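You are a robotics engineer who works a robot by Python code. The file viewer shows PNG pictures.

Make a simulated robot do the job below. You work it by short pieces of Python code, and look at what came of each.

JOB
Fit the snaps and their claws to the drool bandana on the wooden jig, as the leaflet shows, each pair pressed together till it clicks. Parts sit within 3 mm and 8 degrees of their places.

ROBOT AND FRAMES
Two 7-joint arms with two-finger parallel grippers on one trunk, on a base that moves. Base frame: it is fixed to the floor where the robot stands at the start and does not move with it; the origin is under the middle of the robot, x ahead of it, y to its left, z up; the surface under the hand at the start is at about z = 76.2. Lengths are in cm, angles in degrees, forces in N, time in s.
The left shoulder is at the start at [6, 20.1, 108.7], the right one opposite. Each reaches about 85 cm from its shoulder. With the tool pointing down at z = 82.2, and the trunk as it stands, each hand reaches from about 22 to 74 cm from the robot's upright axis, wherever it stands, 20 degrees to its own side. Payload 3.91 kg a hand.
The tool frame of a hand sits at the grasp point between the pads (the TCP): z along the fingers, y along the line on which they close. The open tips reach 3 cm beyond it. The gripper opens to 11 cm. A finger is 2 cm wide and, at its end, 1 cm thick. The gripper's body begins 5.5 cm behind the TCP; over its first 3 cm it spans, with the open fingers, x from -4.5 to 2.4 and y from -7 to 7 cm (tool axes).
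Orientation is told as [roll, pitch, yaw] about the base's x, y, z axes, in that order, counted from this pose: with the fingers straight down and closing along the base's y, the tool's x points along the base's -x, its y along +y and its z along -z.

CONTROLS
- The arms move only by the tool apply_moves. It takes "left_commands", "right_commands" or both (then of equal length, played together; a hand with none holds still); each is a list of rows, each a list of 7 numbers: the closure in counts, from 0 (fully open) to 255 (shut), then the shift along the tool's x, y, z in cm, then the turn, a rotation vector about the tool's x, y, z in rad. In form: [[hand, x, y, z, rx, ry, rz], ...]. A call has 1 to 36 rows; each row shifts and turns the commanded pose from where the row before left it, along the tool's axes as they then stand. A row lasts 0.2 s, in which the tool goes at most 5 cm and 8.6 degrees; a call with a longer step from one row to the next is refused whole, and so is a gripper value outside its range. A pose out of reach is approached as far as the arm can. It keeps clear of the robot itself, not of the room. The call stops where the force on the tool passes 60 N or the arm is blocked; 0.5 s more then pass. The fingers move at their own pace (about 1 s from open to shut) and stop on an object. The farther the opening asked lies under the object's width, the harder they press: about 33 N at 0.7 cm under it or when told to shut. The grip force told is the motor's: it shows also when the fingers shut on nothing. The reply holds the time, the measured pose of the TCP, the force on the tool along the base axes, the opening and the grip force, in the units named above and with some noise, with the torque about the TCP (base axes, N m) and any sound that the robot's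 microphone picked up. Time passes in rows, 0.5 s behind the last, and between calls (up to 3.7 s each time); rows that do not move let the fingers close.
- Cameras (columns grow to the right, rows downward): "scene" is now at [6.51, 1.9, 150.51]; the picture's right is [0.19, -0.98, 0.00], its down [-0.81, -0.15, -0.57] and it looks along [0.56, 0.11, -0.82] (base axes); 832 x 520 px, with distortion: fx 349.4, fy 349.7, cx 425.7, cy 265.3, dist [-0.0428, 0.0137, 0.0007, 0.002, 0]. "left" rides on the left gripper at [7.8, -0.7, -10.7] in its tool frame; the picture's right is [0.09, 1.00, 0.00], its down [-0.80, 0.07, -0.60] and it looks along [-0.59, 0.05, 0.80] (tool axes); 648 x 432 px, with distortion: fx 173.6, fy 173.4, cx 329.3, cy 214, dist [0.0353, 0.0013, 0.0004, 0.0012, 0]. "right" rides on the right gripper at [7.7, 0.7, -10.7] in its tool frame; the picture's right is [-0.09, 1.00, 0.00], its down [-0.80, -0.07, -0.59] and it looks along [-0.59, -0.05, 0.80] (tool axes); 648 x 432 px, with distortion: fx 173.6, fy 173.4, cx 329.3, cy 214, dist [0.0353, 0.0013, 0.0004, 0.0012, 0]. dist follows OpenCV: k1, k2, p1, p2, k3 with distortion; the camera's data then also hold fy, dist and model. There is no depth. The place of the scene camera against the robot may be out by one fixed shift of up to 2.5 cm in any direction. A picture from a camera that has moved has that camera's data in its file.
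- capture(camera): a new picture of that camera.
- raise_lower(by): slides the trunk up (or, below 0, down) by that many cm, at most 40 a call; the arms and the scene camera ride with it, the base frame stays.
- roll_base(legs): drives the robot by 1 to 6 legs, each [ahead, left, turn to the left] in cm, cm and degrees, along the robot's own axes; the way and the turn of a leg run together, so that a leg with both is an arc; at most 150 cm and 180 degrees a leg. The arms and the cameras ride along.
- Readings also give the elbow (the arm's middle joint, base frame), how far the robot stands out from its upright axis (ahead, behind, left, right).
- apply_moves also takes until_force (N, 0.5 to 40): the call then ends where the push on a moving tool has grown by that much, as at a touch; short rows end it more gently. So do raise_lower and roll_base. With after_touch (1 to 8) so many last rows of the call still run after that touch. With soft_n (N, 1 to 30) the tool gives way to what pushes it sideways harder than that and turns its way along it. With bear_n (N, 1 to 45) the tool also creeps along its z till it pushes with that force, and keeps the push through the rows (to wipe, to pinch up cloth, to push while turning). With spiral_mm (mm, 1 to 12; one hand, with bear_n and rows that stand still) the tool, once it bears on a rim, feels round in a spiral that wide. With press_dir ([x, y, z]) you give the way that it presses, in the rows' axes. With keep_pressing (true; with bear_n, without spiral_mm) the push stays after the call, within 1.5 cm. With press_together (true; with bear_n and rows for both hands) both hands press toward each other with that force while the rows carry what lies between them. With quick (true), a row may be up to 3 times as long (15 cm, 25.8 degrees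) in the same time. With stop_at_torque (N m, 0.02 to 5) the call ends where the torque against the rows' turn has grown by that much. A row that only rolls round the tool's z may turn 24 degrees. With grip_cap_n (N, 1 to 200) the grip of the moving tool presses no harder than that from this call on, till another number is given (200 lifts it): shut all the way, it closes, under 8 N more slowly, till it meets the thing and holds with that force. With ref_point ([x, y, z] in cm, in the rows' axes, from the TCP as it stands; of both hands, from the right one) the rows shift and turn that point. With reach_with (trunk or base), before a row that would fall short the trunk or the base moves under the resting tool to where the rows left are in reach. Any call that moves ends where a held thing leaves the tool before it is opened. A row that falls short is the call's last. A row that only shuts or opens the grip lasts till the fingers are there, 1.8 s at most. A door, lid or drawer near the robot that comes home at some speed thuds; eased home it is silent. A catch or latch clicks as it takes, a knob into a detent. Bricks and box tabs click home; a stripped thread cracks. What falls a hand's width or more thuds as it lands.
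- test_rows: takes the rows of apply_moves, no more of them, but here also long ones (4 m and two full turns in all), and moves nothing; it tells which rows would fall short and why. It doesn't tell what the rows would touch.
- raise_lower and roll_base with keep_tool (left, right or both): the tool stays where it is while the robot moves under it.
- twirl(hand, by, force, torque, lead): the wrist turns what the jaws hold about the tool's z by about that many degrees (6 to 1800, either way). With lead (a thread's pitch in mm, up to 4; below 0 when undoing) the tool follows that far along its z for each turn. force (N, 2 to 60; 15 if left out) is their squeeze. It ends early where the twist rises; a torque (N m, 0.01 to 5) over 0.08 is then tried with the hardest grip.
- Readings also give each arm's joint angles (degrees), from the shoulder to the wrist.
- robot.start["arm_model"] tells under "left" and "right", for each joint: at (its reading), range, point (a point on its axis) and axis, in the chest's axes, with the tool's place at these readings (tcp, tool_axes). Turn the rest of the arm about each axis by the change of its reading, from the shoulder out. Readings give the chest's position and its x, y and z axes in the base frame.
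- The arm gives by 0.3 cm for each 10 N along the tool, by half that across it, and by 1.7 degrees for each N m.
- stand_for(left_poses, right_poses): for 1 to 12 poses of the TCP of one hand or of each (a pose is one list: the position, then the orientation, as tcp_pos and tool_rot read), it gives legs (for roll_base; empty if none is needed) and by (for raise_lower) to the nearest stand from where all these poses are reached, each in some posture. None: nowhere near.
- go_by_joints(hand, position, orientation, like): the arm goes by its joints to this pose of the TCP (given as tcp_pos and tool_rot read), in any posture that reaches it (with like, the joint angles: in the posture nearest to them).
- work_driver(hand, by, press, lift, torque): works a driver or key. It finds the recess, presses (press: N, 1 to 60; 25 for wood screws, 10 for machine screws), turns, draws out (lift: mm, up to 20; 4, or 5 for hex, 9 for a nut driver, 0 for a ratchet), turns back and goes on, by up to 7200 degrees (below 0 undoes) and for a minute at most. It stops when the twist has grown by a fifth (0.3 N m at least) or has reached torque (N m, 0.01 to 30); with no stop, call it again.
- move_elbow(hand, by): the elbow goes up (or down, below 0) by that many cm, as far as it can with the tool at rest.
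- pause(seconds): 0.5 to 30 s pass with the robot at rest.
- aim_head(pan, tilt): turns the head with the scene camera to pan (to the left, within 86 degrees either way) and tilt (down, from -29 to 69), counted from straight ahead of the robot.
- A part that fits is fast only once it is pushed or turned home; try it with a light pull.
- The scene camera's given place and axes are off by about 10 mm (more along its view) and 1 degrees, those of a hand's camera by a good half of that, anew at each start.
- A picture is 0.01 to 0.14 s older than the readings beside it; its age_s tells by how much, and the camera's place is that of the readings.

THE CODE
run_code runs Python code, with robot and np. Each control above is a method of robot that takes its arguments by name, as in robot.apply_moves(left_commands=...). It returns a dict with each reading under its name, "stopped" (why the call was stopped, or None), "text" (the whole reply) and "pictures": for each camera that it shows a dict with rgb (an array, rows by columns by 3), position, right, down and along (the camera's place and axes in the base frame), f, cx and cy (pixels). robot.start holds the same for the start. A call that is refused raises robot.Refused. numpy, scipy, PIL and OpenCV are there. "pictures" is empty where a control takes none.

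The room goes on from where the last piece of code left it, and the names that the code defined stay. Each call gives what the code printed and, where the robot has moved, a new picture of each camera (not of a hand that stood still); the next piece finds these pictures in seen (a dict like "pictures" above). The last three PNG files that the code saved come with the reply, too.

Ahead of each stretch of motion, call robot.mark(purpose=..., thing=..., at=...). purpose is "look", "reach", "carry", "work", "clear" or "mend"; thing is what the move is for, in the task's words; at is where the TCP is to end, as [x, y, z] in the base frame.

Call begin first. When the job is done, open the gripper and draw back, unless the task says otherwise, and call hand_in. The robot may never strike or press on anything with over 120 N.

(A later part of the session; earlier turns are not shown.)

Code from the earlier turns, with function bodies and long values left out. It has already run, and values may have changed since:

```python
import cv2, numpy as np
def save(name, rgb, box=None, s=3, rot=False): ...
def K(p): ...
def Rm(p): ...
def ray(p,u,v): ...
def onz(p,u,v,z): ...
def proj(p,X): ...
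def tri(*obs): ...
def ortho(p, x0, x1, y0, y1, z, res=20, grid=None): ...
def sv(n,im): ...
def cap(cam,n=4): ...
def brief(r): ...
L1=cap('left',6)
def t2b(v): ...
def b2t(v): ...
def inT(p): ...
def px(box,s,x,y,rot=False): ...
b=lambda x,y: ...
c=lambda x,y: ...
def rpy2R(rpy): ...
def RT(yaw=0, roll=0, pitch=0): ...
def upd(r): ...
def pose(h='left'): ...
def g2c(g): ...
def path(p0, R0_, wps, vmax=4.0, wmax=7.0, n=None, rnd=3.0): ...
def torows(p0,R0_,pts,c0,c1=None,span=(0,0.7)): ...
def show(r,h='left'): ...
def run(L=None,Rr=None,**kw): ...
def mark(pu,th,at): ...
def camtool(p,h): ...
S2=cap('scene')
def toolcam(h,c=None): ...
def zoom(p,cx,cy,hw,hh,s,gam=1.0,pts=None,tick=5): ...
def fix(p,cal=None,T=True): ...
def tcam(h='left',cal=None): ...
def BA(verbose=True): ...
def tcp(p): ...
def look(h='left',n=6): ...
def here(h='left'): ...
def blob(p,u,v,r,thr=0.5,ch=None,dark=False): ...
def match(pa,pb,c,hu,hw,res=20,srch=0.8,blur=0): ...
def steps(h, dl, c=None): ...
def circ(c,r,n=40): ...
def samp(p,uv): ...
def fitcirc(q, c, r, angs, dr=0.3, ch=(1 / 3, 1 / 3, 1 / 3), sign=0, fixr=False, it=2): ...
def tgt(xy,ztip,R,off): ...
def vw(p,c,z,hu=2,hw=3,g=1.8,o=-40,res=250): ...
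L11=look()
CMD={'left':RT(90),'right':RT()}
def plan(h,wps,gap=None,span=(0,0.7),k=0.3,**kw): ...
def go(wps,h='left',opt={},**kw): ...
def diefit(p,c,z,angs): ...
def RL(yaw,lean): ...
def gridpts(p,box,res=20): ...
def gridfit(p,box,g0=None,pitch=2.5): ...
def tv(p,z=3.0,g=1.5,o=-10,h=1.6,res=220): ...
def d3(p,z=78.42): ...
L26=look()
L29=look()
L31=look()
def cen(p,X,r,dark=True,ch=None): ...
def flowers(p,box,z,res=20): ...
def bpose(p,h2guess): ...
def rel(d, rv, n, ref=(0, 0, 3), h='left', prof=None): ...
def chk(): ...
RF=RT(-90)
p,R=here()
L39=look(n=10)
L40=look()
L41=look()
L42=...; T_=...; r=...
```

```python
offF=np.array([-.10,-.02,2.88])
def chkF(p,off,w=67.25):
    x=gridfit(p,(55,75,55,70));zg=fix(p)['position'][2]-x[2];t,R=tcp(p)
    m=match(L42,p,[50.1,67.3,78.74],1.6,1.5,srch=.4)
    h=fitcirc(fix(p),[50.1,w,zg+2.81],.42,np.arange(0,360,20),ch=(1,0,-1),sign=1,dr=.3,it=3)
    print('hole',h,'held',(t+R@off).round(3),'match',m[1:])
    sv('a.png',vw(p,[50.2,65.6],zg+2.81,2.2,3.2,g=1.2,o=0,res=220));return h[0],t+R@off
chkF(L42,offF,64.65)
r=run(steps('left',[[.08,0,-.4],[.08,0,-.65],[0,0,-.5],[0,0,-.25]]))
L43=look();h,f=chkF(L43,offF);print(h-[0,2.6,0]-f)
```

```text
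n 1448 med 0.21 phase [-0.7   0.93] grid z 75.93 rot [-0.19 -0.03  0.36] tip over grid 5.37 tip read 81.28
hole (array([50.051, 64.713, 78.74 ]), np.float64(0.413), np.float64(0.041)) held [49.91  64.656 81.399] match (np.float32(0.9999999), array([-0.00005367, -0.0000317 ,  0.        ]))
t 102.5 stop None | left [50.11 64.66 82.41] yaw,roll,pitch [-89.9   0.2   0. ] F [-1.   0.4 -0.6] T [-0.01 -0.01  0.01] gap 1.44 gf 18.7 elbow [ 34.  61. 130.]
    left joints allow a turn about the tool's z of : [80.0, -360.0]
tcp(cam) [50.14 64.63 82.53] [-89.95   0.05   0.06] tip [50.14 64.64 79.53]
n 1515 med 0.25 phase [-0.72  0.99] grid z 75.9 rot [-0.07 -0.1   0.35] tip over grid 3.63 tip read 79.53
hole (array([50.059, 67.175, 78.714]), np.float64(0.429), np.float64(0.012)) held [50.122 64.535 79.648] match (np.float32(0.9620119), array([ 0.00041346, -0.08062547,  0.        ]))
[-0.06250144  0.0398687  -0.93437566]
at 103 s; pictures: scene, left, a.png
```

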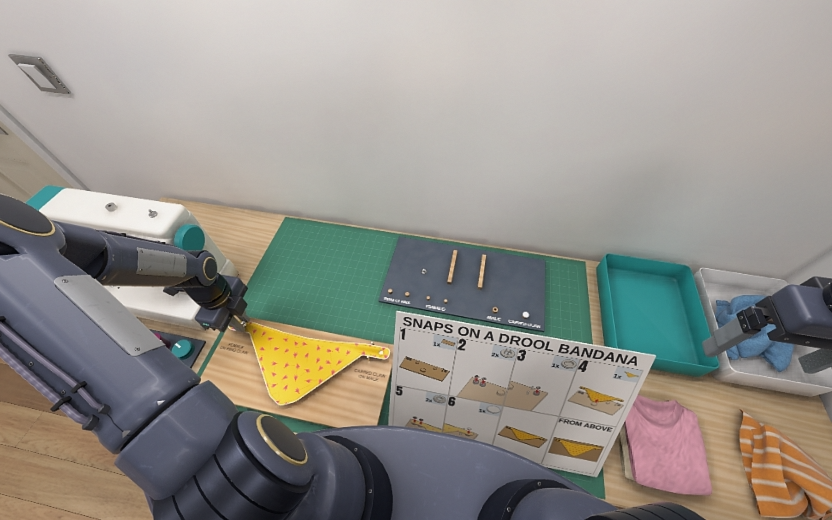

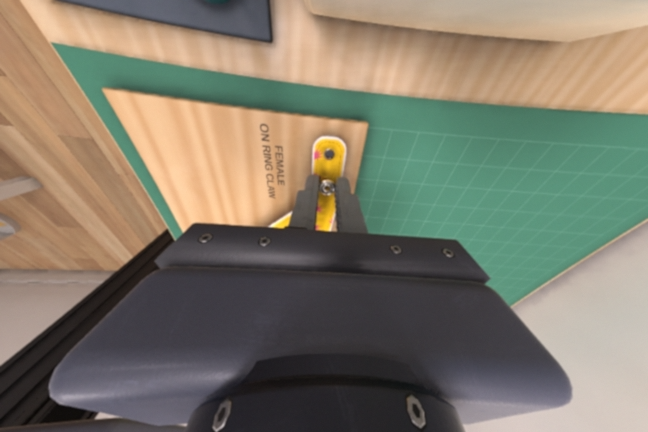

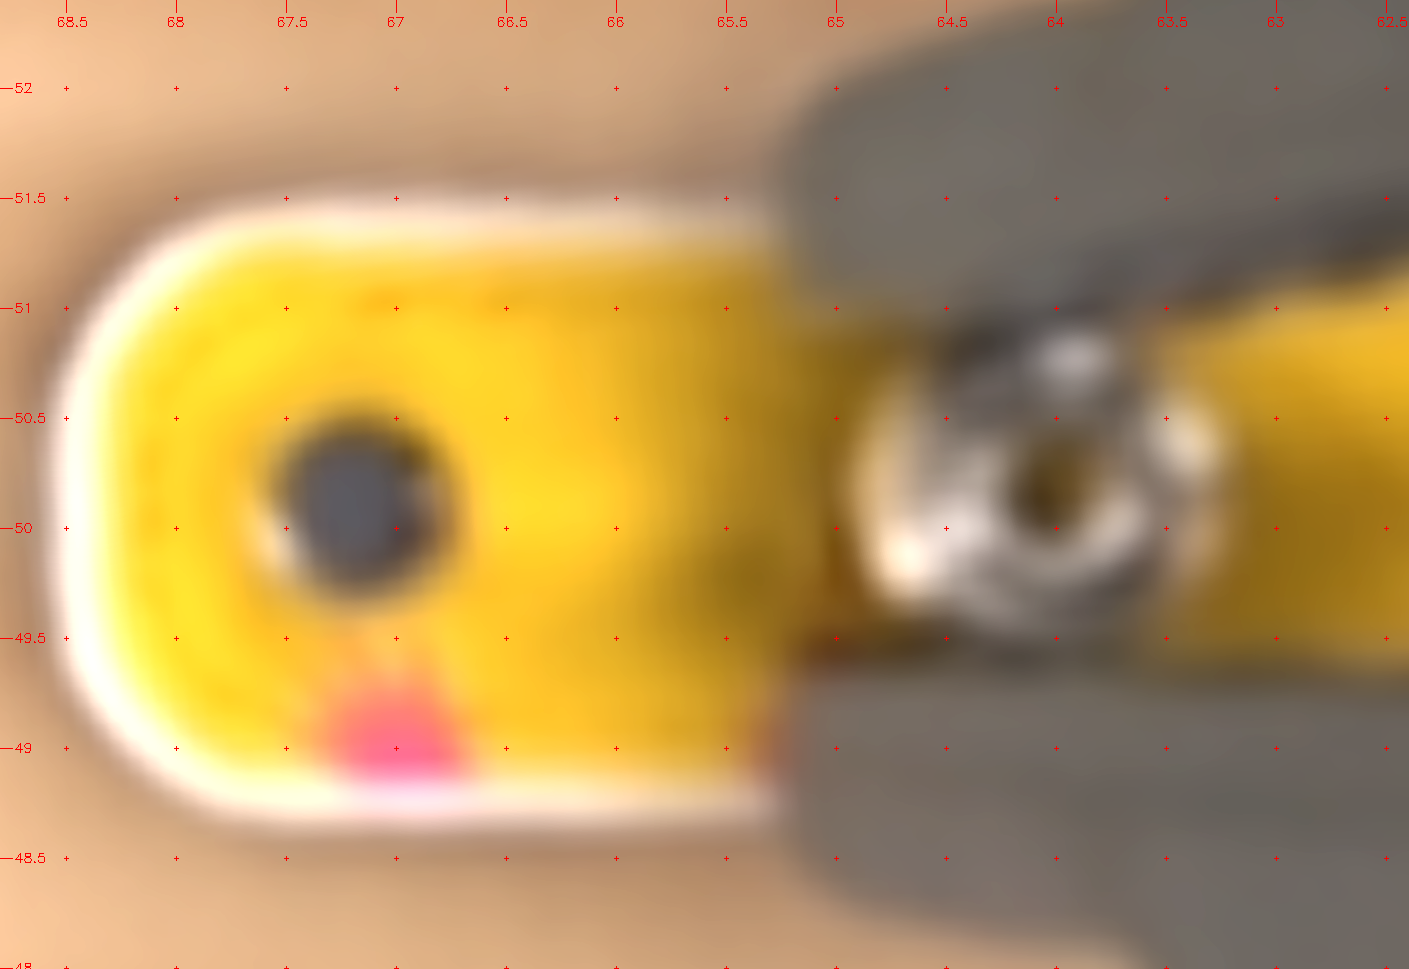

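```python
r=run(steps('left',[[-.055,.03,-.1]]+[[0,0,-.06]]*14),until_force=2)
L44=look();h,f=chkF(L44,offF);print(h-[0,2.6,0]-f)
```

```text
t 105.8 stop stopped in row 14 (left hand): the force on the tool changed by as much as was asked; the commanded pose now lies on the row's line, as far along as the tool got | left [50.08 64.69 81.94] yaw,roll,pitch [-89.9   0.2   0. ] F [ 0.4 -0.3  0.6] T [-0.02 -0.02 -0.02] gap 1.44 gf 18.6 elbow [ 35.  61. 129.]
    left joints allow a turn about the tool's z of : [80.0, -360.0]
    stopped in row 14 (left hand) : the force on the tool changed by as much as was asked; the commanded pose now lies on the row's line, as far along as the tool got
tcp(cam) [50.09 64.83 82.05] [-89.9    0.2    0.06] tip [50.09 64.84 79.05]
n 1424 med 0.23 phase [-0.76  0.87] grid z 76.1 rot [-0.22 -0.2   0.3 ] tip over grid 2.97 tip read 79.05
hole (array([50.07 , 67.372, 78.914]), np.float64(0.419), np.float64(0.017)) held [50.067 64.736 79.167] match (np.float32(0.9569398), array([0.01032565, 0.04836377, 0.        ]))
[ 0.0026986   0.03647422 -0.25335595]
at 106 s; pictures: scene, left, a.png
```

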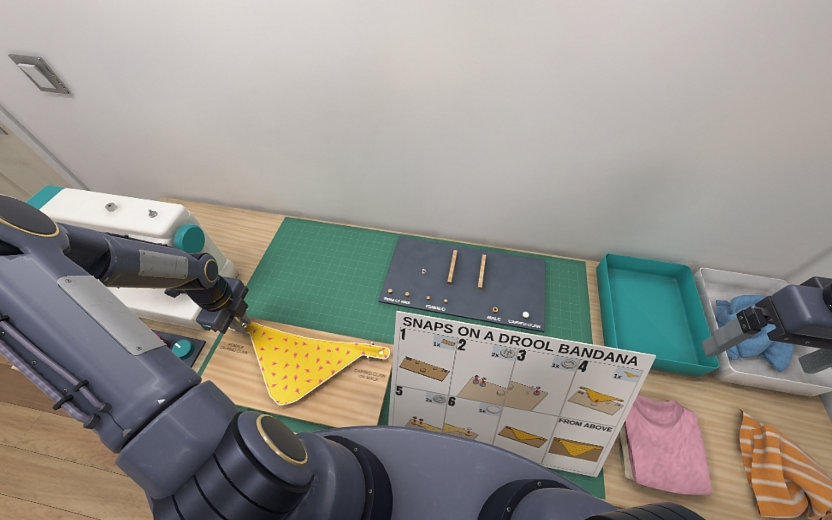

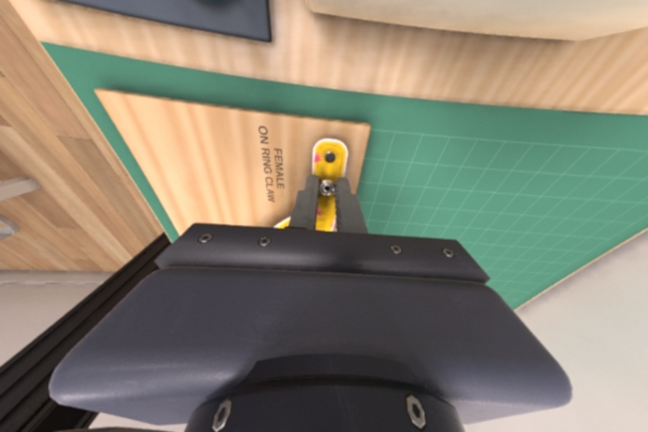

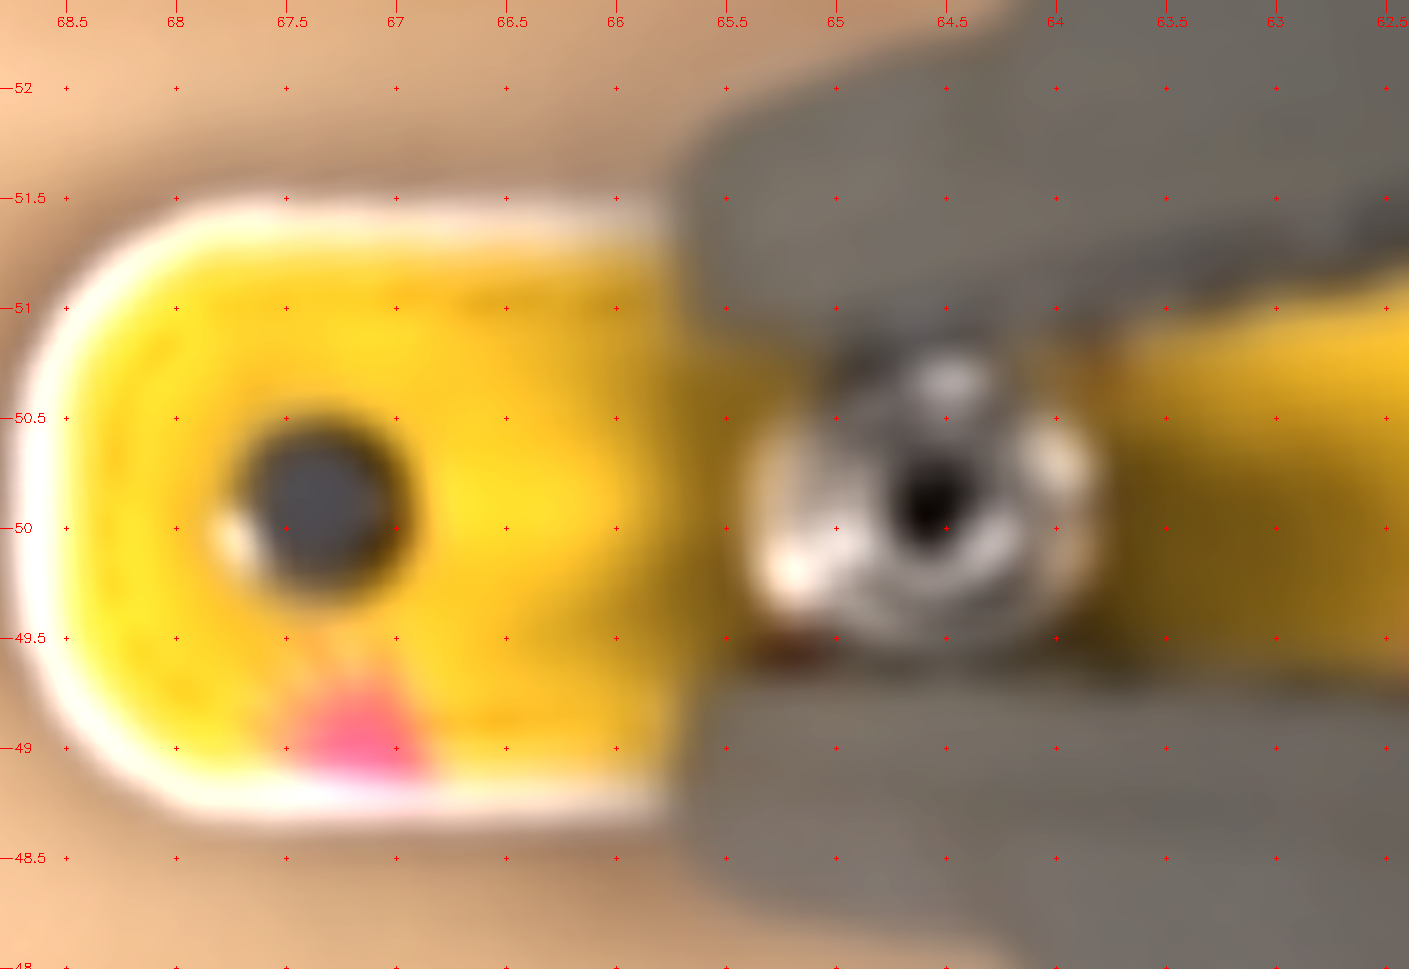

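```python
mark('work','press first female snap onto its ring claw',[50.1,64.8,81.8])
r=run([[255,0,0,0,0,0,0]]*6,bear_n=22)
print(r['text'].split('head pan')[1])
L45=look();h,f=chkF(L45,offF);print(h-[0,2.6,0]-f)
sv('b.png',np.hstack([tv(L44,2.88,g=1.2),tv(L45,2.88,g=1.2)]))
```

```text
t 107.2 stop None | left [50.09 64.68 81.9 ] yaw,roll,pitch [-89.9   0.3   0. ] F [-1.8 -0.6 21. ] T [-0.1   0.1   0.01] gap 1.44 gf 18.6 elbow [ 35.  61. 129.]
    left_mean force : [-1.99, 0.04, 18.55]
    right_mean force : [0.11, 0.02, 0.04]
    left joints allow a turn about the tool's z of : [80.0, -360.0]
, tilt: [10.8, 55.4]
tcp(cam) [50.1  64.81 82.  ] [-89.89   0.3    0.05] tip [50.1  64.83 79.  ]
n 1423 med 0.23 phase [-0.76  0.86] grid z 76.1 rot [-0.21 -0.2   0.29] tip over grid 2.93 tip read 79.0
hole (array([50.073, 67.382, 78.911]), np.float64(0.417), np.float64(0.016)) held [50.076 64.729 79.124] match (np.float32(0.95568866), array([0.0143993, 0.0525438, 0.       ]))
[-0.00311324  0.05342324 -0.21322152]
at 107 s; pictures: scene, a.png, b.png
```

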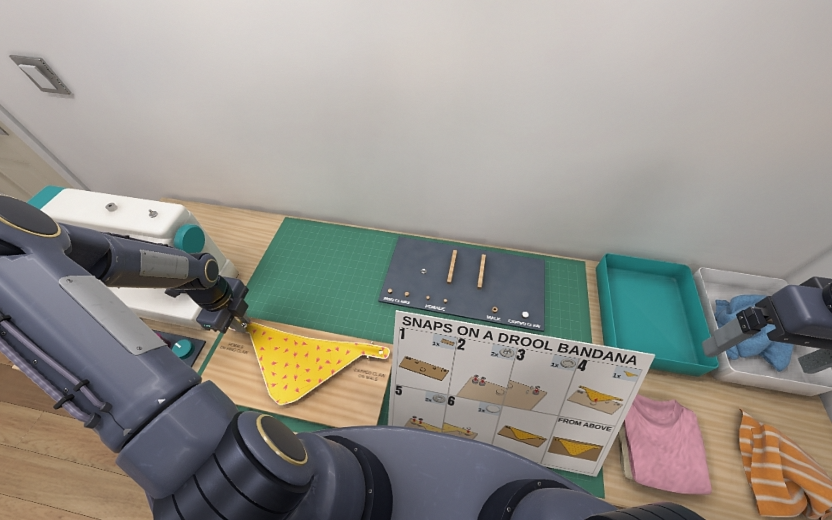

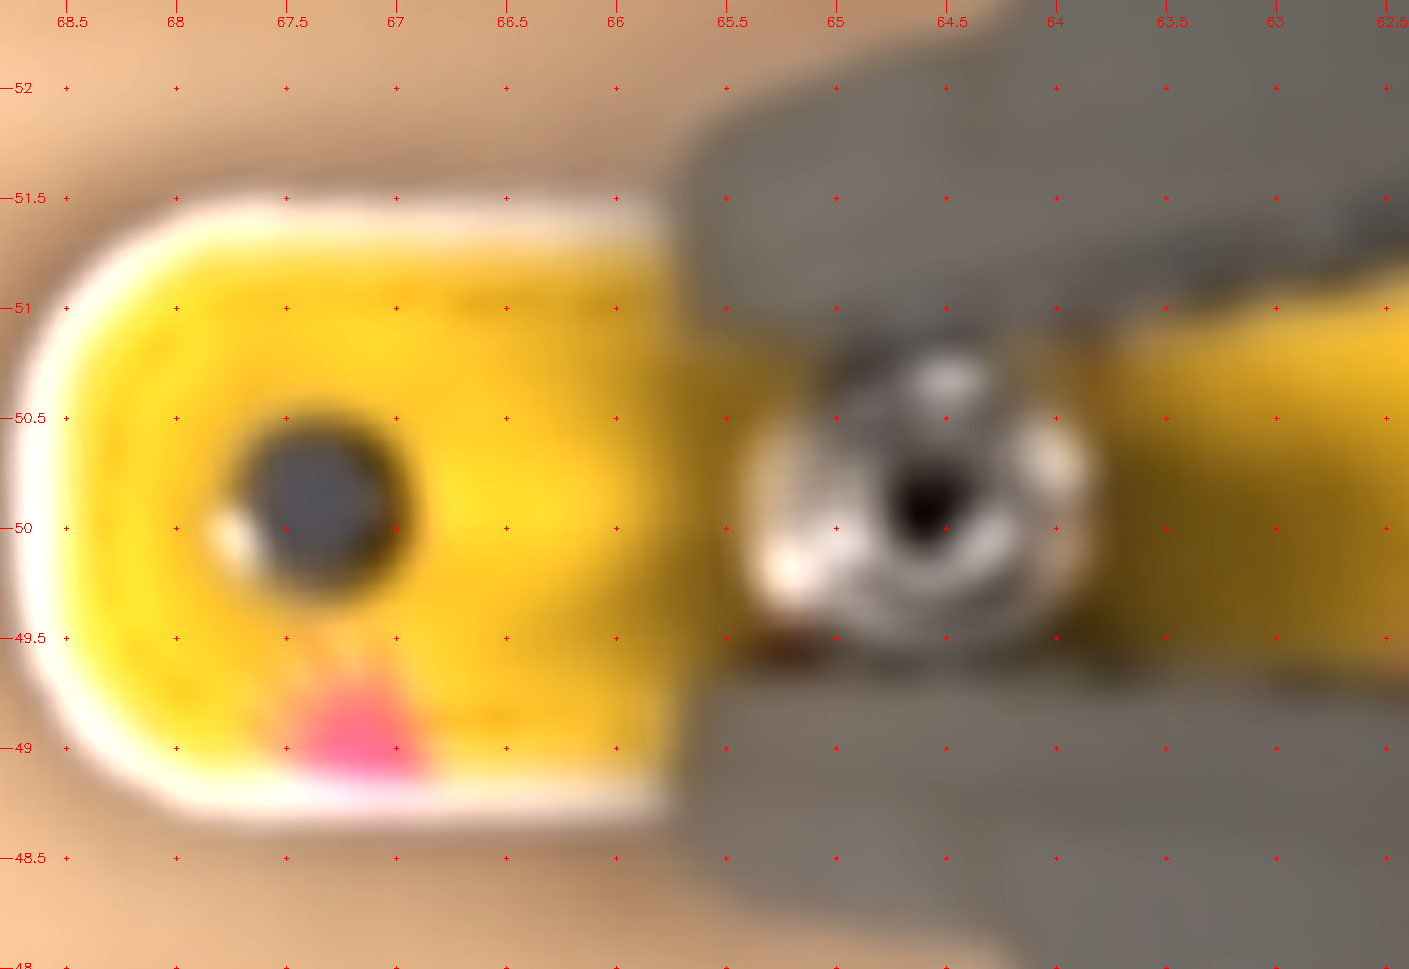

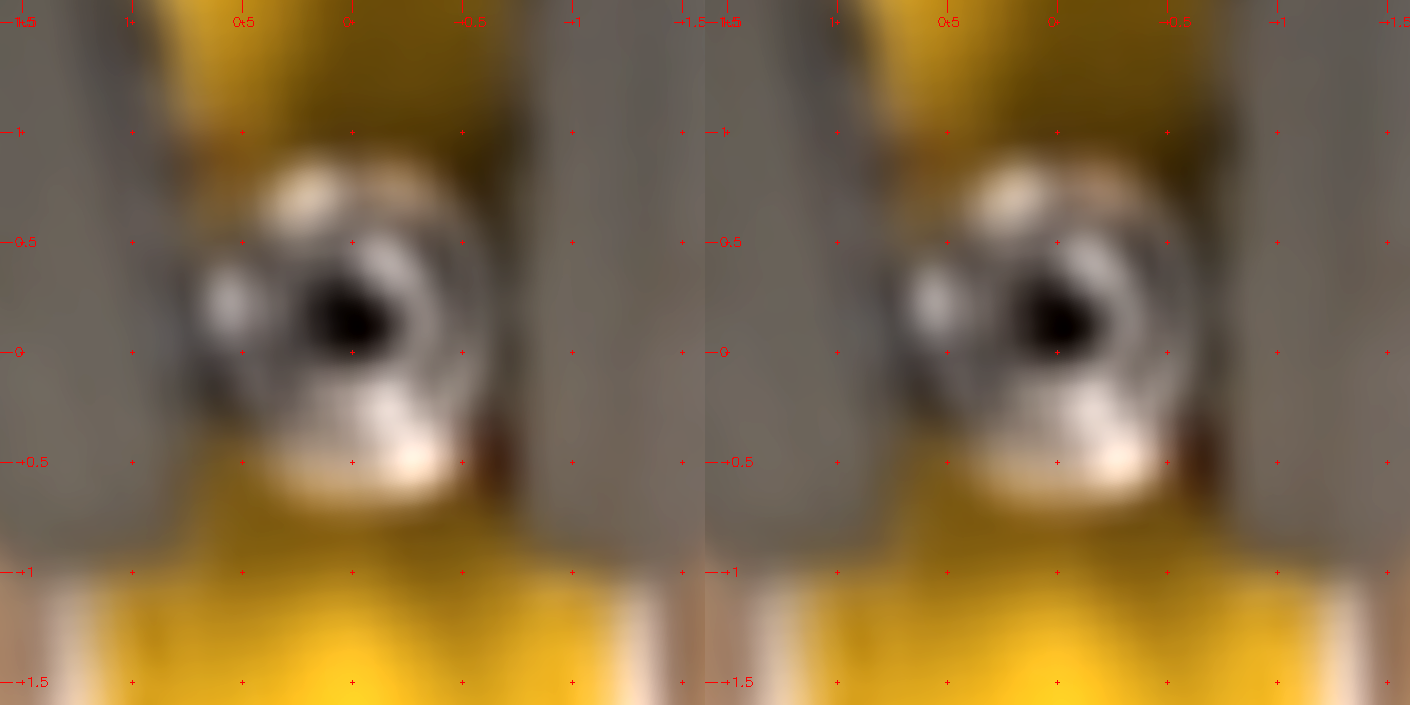

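```python
r=run([[255,0,0,0,0,0,0]]*4,bear_n=1)
r=run([[g2c(2.1),0,0,-.03,0,0,0]])
L46=look();h,f=chkF(L46,offF)
sv('b.png',np.hstack([tv(L45,2.88,g=1.2),tv(L46,2.88,g=1.2)]))
```

```text
t 108.2 stop None | left [50.09 64.68 81.91] yaw,roll,pitch [-89.9   0.2   0. ] F [ 0.4 -0.3  2.5] T [-0.01 -0.01  0.  ] gap 1.44 gf 18.6 elbow [ 35.  61. 129.]
    left_mean force : [-0.52, 0.86, 6.13]
    right_mean force : [-0.02, -0.11, 0.06]
    left joints allow a turn about the tool's z of : [80.0, -360.0]
t 109.2 stop None | left [50.08 64.7  81.93] yaw,roll,pitch [-89.9   0.1   0.1] F [ 0.5 -0.4 -0.9] T [ 0.   -0.02 -0.01] gap 2.12 gf 0.1 elbow [ 35.  61. 129.]
    left joints allow a turn about the tool's z of : [80.0, -360.0]
tcp(cam) [50.08 64.85 82.04] [-89.91   0.16   0.12] tip [50.08 64.86 79.04]
n 1403 med 0.29 phase [-0.76  0.86] grid z 76.09 rot [-0.21 -0.19  0.3 ] tip over grid 2.98 tip read 79.04
hole (array([50.076, 67.368, 78.904]), np.float64(0.419), np.float64(0.013)) held [50.058 64.756 79.163] match (np.float32(0.956449), array([0.009854  , 0.05310217, 0.        ]))
at 109 s; pictures: scene, left, a.png, b.png
```

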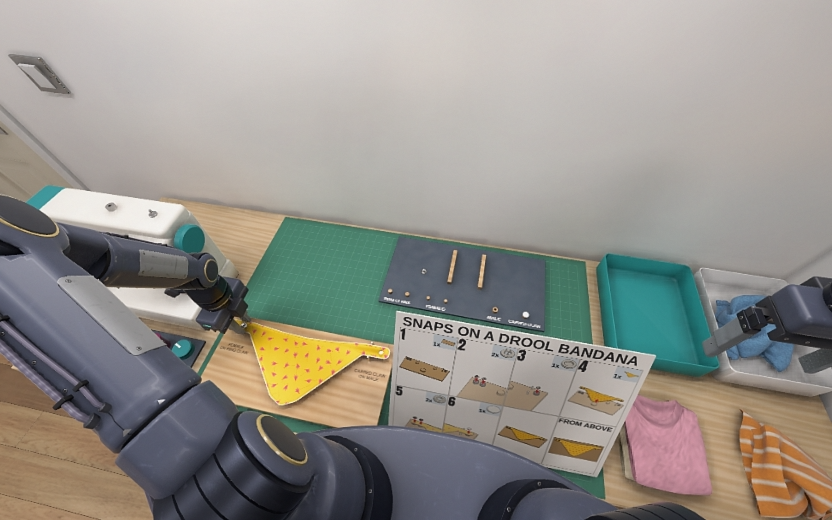

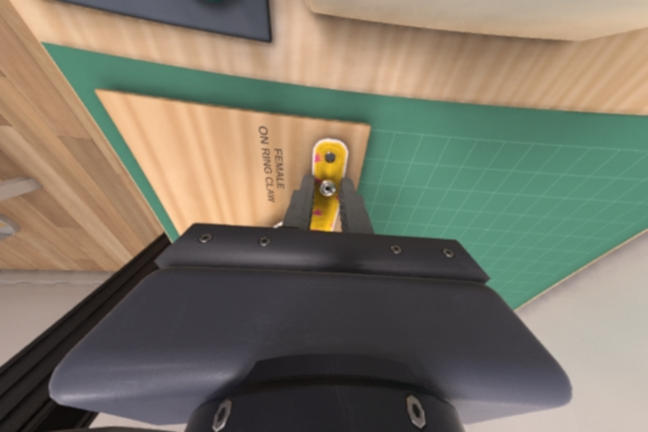

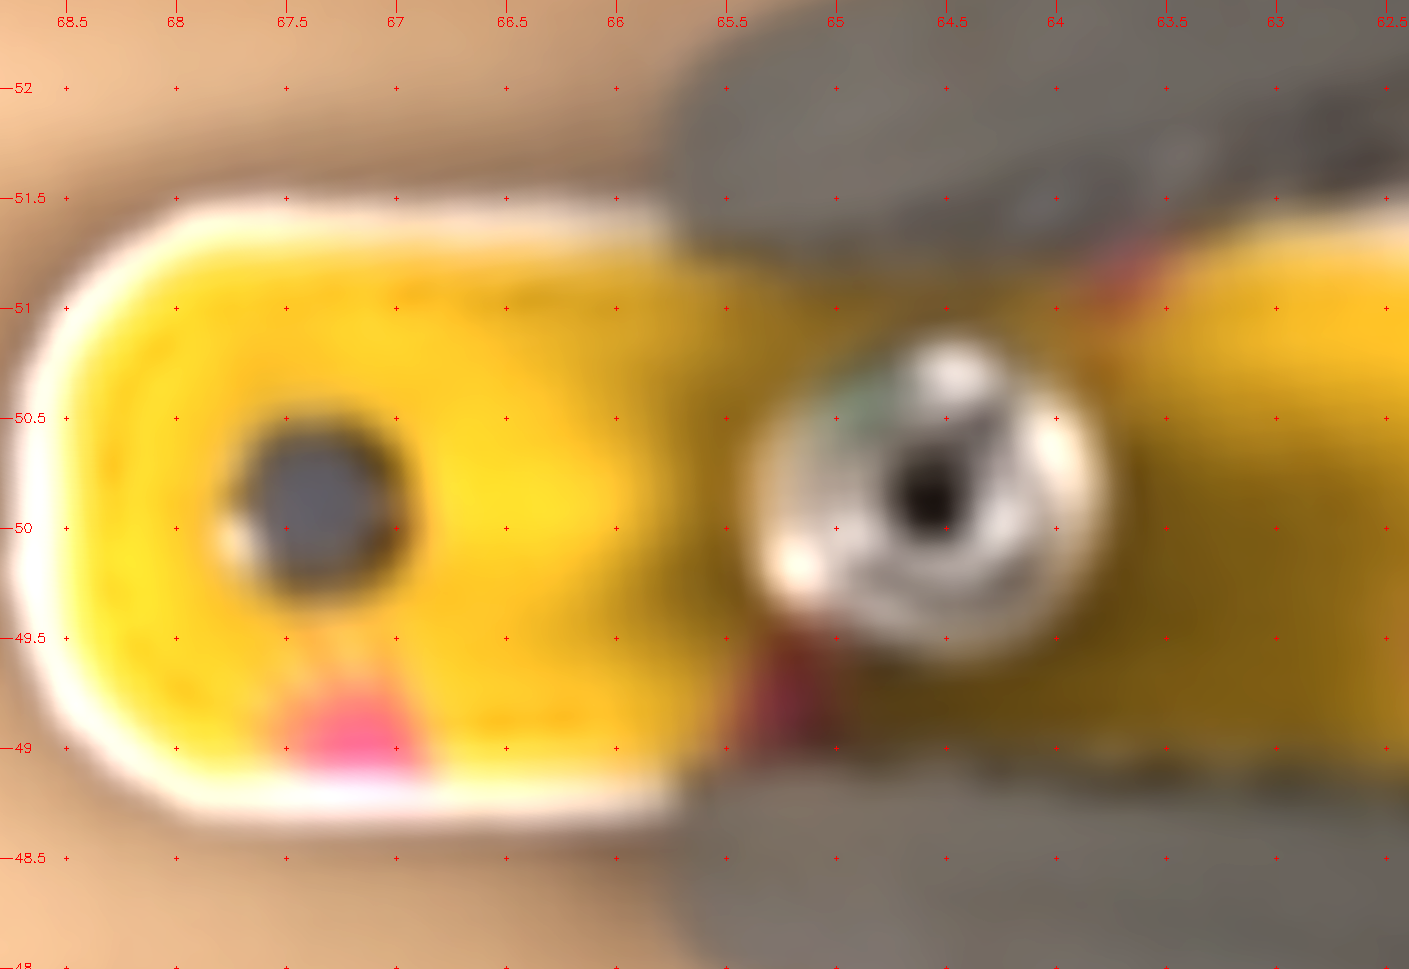

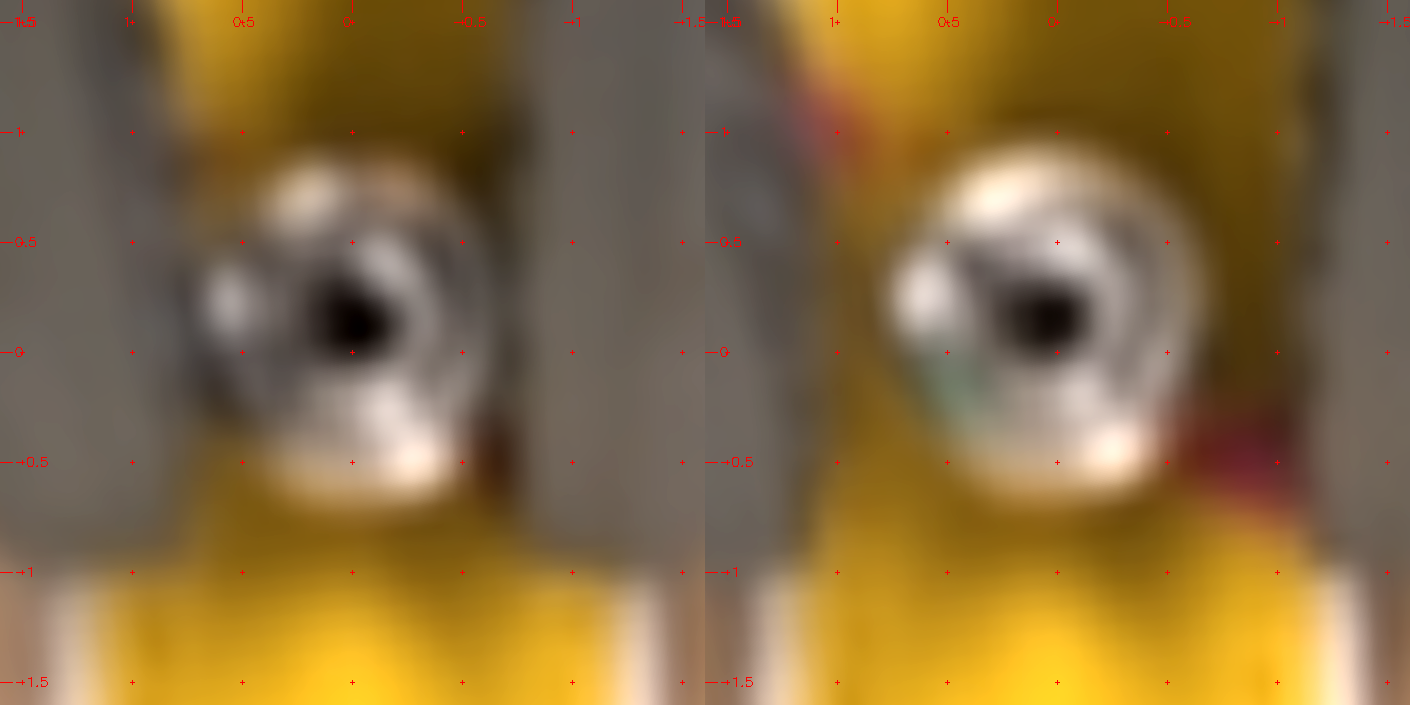

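```python
r=run(steps('left',[[0,0,.45],[0,-.05,.4],[0,-.05,.1]])+[[255,0,0,0,0,0,0]],grip_cap_n=10)
r=run(steps('left',[[0,0,-.2]]+[[0,0,-.07]]*12),until_force=2)
L47=look();h,f=chkF(L47,[0,0,3])
r=run([[255,0,0,0,0,0,0]]*7,bear_n=30)
print(r['text'].split('head pan')[1])
L48=look();h,f=chkF(L48,[0,0,3])
```

```text
t 111.3 stop None | left [50.09 64.6  82.99] yaw,roll,pitch [-90.    0.1   0.1] F [-0.3 -1.2 -1.2] T [0.02 0.01 0.04] gap 0.03 gf 0.2 elbow [ 34.  61. 130.]
    left joints allow a turn about the tool's z of : [80.0, -360.0]
t 113.5 stop stopped in row 9 (left hand): the force on the tool changed by as much as was asked; the commanded pose now lies on the row's line, as far along as the tool got | left [50.13 64.45 82.31] yaw,roll,pitch [-89.9   0.1   0.1] F [-0.3 -0.2 -0.5] T [-0.02 -0.01  0.  ] gap 0.03 gf 0.0 elbow [ 35.  61. 130.]
    left joints allow a turn about the tool's z of : [80.0, -360.0]
    heard : snap
    stopped in row 9 (left hand) : the force on the tool changed by as much as was asked; the commanded pose now lies on the row's line, as far along as the tool got
tcp(cam) [50.09 64.64 82.36] [-89.89   0.03   0.1 ] tip [50.09 64.64 79.36]
n 1444 med 0.25 phase [-0.73  0.93] grid z 75.93 rot [-0.12 -0.05  0.25] tip over grid 3.45 tip read 79.36
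hole (array([50.091, 67.267, 78.737]), np.float64(0.416), np.float64(0.016)) held [50.087 64.644 79.361] match (np.float32(0.96345615), array([ 0.01098087, -0.00992399,  0.        ]))
t 115.2 stop None | left [50.11 64.51 82.12] yaw,roll,pitch [-89.9   0.4   0. ] F [-3.7 -2.1 28.9] T [-0.06  0.12 -0.03] gap 0.03 gf 0.2 elbow [ 34.  61. 129.]
    left_mean force : [-3.16, -1.38, 23.34]
    right_mean force : [-0.02, -0.02, -0.2]
    left joints allow a turn about the tool's z of : [80.0, -360.0]
, tilt: [10.8, 55.4]
tcp(cam) [50.09 64.54 82.19] [-89.91   0.3   -0.05] tip [50.09 64.55 79.19]
n 1452 med 0.27 phase [-0.71  1.04] grid z 75.92 rot [-0.12 -0.04  0.24] tip over grid 3.28 tip read 79.19
hole (array([50.082, 67.179, 78.731]), np.float64(0.433), np.float64(0.013)) held [50.088 64.553 79.187] match (np.float32(0.9661703), array([ 0.01018669, -0.0962611 ,  0.        ]))
at 115 s; pictures: scene, left, a.png
```

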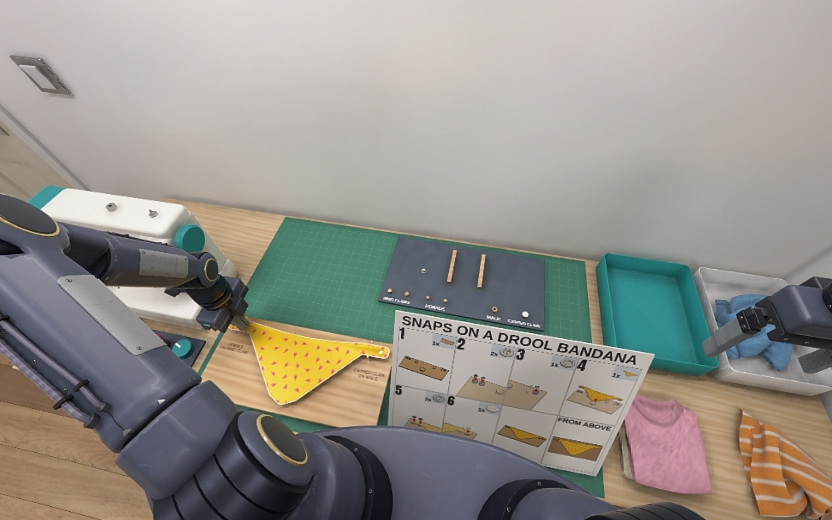

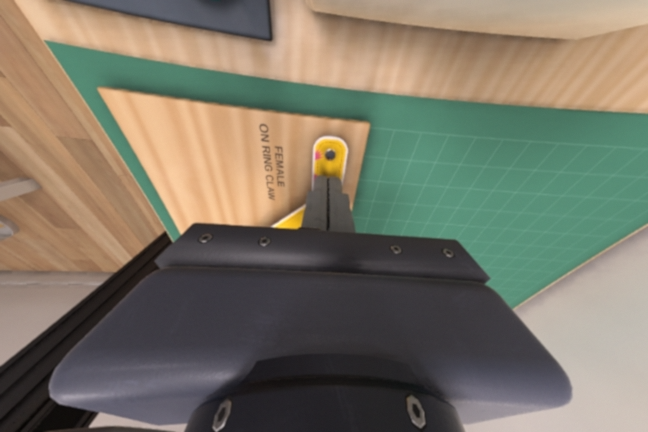

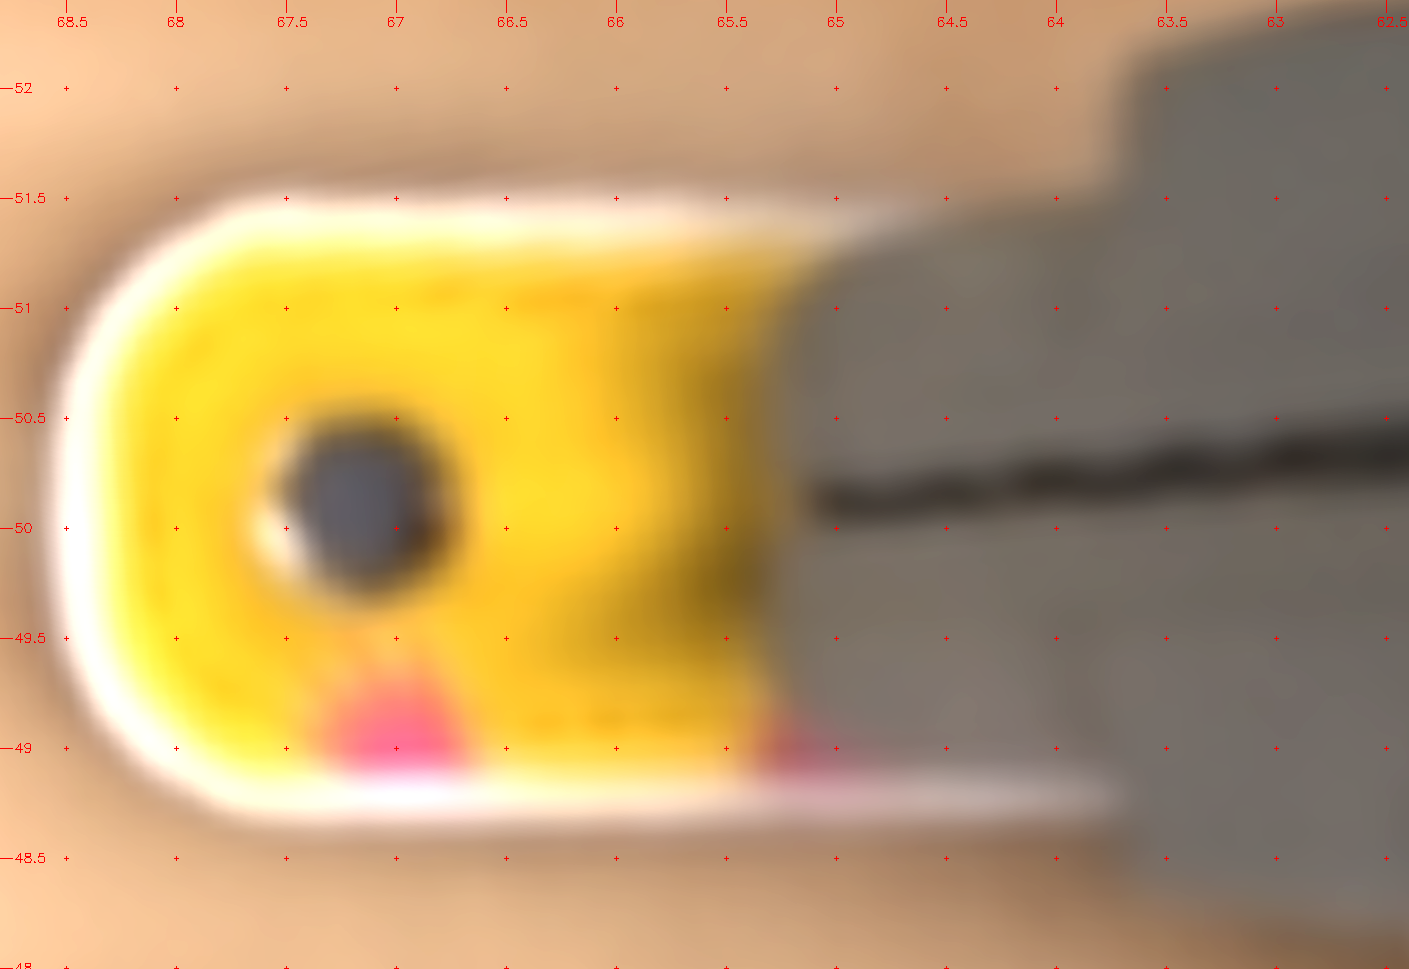

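```python
print('machine column',tri((fix(S2),168,237),(fix(L1),434,157)),onz(fix(S2),213,282,82.5))
RF2=RT(-65)
T_=tgt([74.96,25.47],78.4,RF2,[0,0])
mark('reach','second female snap',T_-[0,0,1.4])
rows0=steps('left',[[0,0,.45],[0,0,.5]]);p0,_=here();p0=p0+[0,0,.1]
rows=rows0+torows(p0,RF,path(p0,RF,[(p0+[0,0,4.5],RF),([65,41,87],RT(-72)),(T_+[0,0,3.5],RF2),(T_,RF2)],vmax=3.8,rnd=4),255,g2c(2.3),(.15,.5))
print(robot.test_rows(left_commands=rows)['text'])
r=run(rows);CMD['left']=RF2
L49=look(n=10);t,R=tcp(L49)
u,v=proj(fix(L49),[74.96,25.47,77.05])[0];bb=blob(L49,u,v,12,thr=.3);X=onz(fix(L49),bb[0],bb[1],77.05);print(bb,X)
sv('a.png',vw(L49,[74.96,25.47],77.05,1.6,2.2,g=1.2,o=-10,res=300))
S18=look('scene',8);sv('b.png',zoom(S18,245,325,25,18,20))
```

```text
machine column (array([ 43.37016934,  55.22423015, 118.25209097]), [1.24, 1.24]) [53.9139733  75.72980923 82.5       ]
every row is in reach
t 120.0 stop None | left [75.05 25.5  81.16] yaw,roll,pitch [-64.9  -0.1   0. ] F [-0.  -0.5 -0.7] T [ 0.    0.   -0.02] gap 2.39 gf 0.1 elbow [ 54.  36. 122.]
    left joints allow a turn about the tool's z of : [140.0, -250.0]
tcp(cam) [74.93 25.56 81.11] [-64.79  -0.09   0.07] tip [74.93 25.55 78.11]
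(np.float64(325.5061768336386), np.float64(181.31683025404158), np.float64(16.375), np.float64(16.375)) [74.84530001 25.42496503 77.05      ]
at 120 s; pictures: scene, left, a.png, b.png
```

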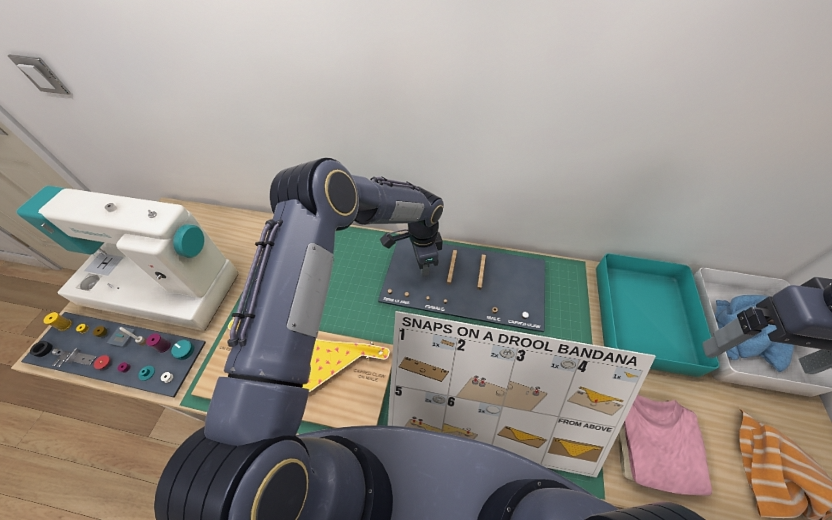

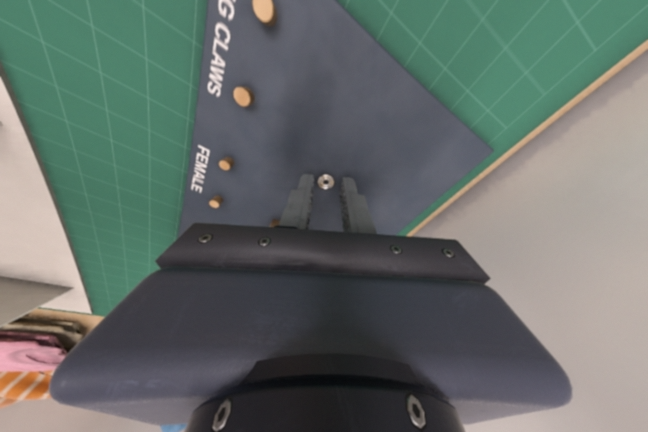

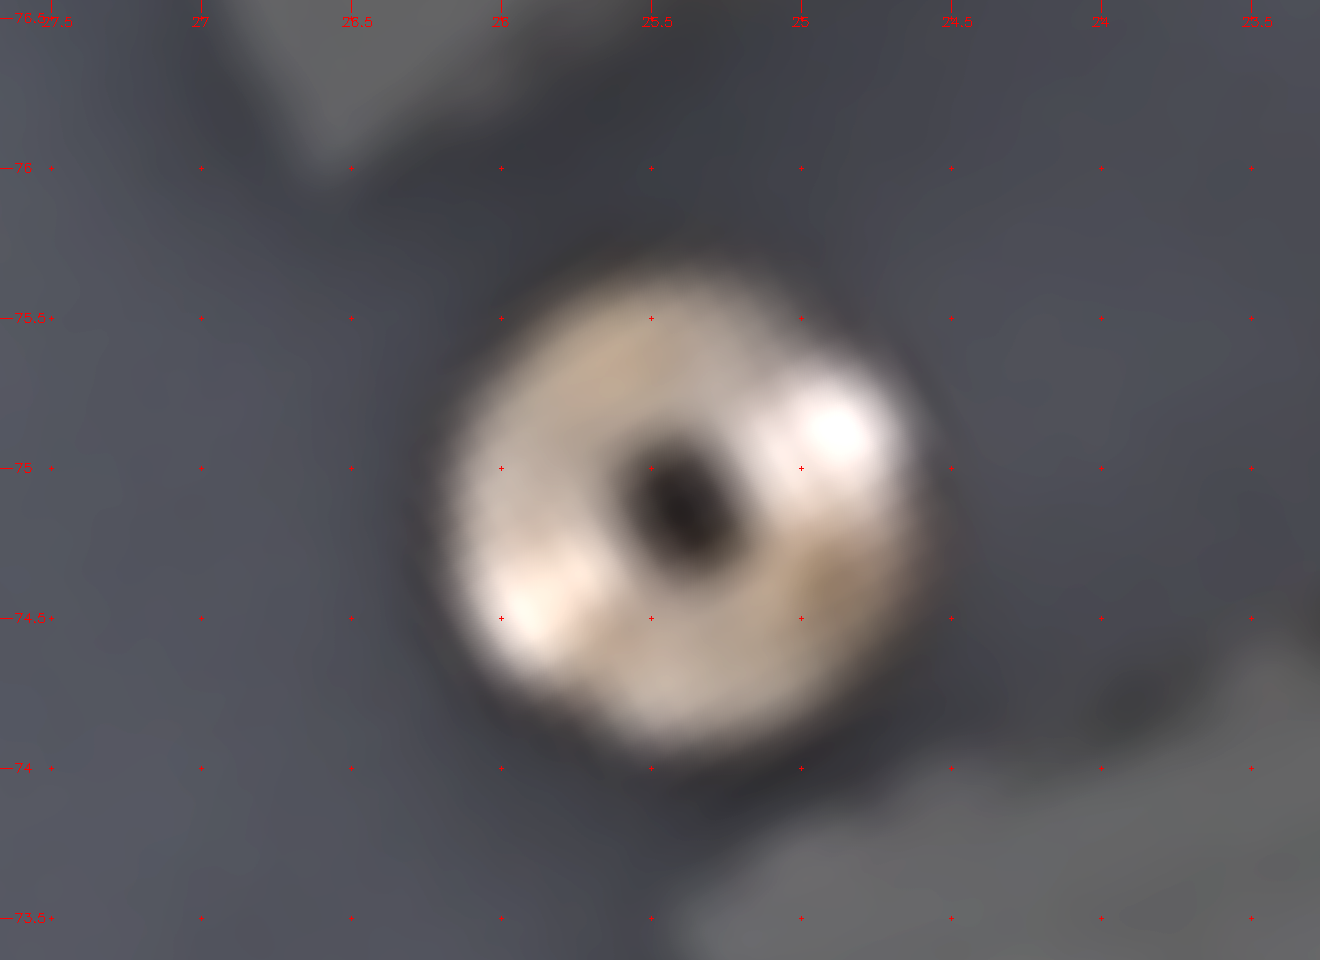

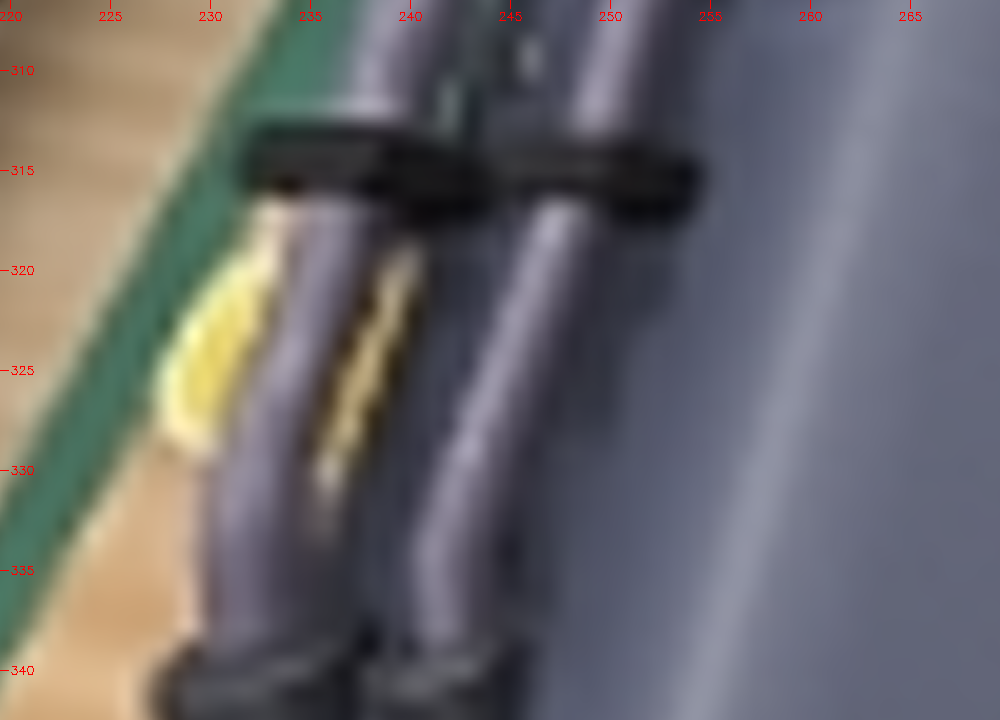

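```python
r=run(steps('left',[[-.05,-.09,-.25],[-.03,-.06,-.3],[0,0,-.17]]+[[0,0,-.07]]*14),until_force=2)
L50=look(n=3);bb=blob(L50,327,186,12,thr=.3);print(bb);x=gridfit(L50,(53,64,20,42))
if r['stopped'] and pose()[0][2]<80.15 and abs(bb[0]-326.8)<2.2 and abs(bb[1]-186.3)<2.5:
    r=run([[255,0,0,-.02,0,0,0]],grip_cap_n=22)
    L51=look();x=gridfit(L51,(53,64,20,42))
    sv('b.png',np.hstack([tv(L50,2.88,g=1.2),tv(L51,2.88,g=1.2)]))
```

```text
t 122.4 stop stopped in row 10 (left hand): the force on the tool changed by as much as was asked; the commanded pose now lies on the row's line, as far along as the tool got | left [74.86 25.26 80.04] yaw,roll,pitch [-64.8   0.1   0. ] F [0.3 0.3 1.5] T [ 0.05 -0.02  0.01] gap 2.4 gf 0.1 elbow [ 54.  36. 121.]
    left joints allow a turn about the tool's z of : [140.0, -250.0]
    stopped in row 10 (left hand) : the force on the tool changed by as much as was asked; the commanded pose now lies on the row's line, as far along as the tool got
tcp(cam) [75.01 25.4  79.89] [-64.77  -0.04  -0.03] tip [75.01 25.4  76.89]
(np.float64(326.61565541726503), np.float64(186.06732687091113), np.float64(14.875), np.float64(16.875))
n 259 med 0.12 phase [-0.7  0.5] grid z 75.79 rot [-0.1  -0.12  0.34] tip over grid 1.12 tip read 76.89
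t 123.6 stop None | left [74.82 25.29 80.14] yaw,roll,pitch [-64.9   0.    0.1] F [-0.2  0.6 -0.1] T [ 0.04 -0.01  0.  ] gap 1.33 gf 19.8 elbow [ 54.  36. 121.]
    left joints allow a turn about the tool's z of : [140.0, -250.0]
tcp(cam) [74.87 25.28 79.97] [-64.83   0.09   0.23] tip [74.86 25.29 76.97]
n 265 med 0.11 phase [-0.61  0.52] grid z 75.79 rot [-0.22 -0.33  0.44] tip over grid 1.22 tip read 76.97
at 124 s; pictures: scene, left, b.png
```

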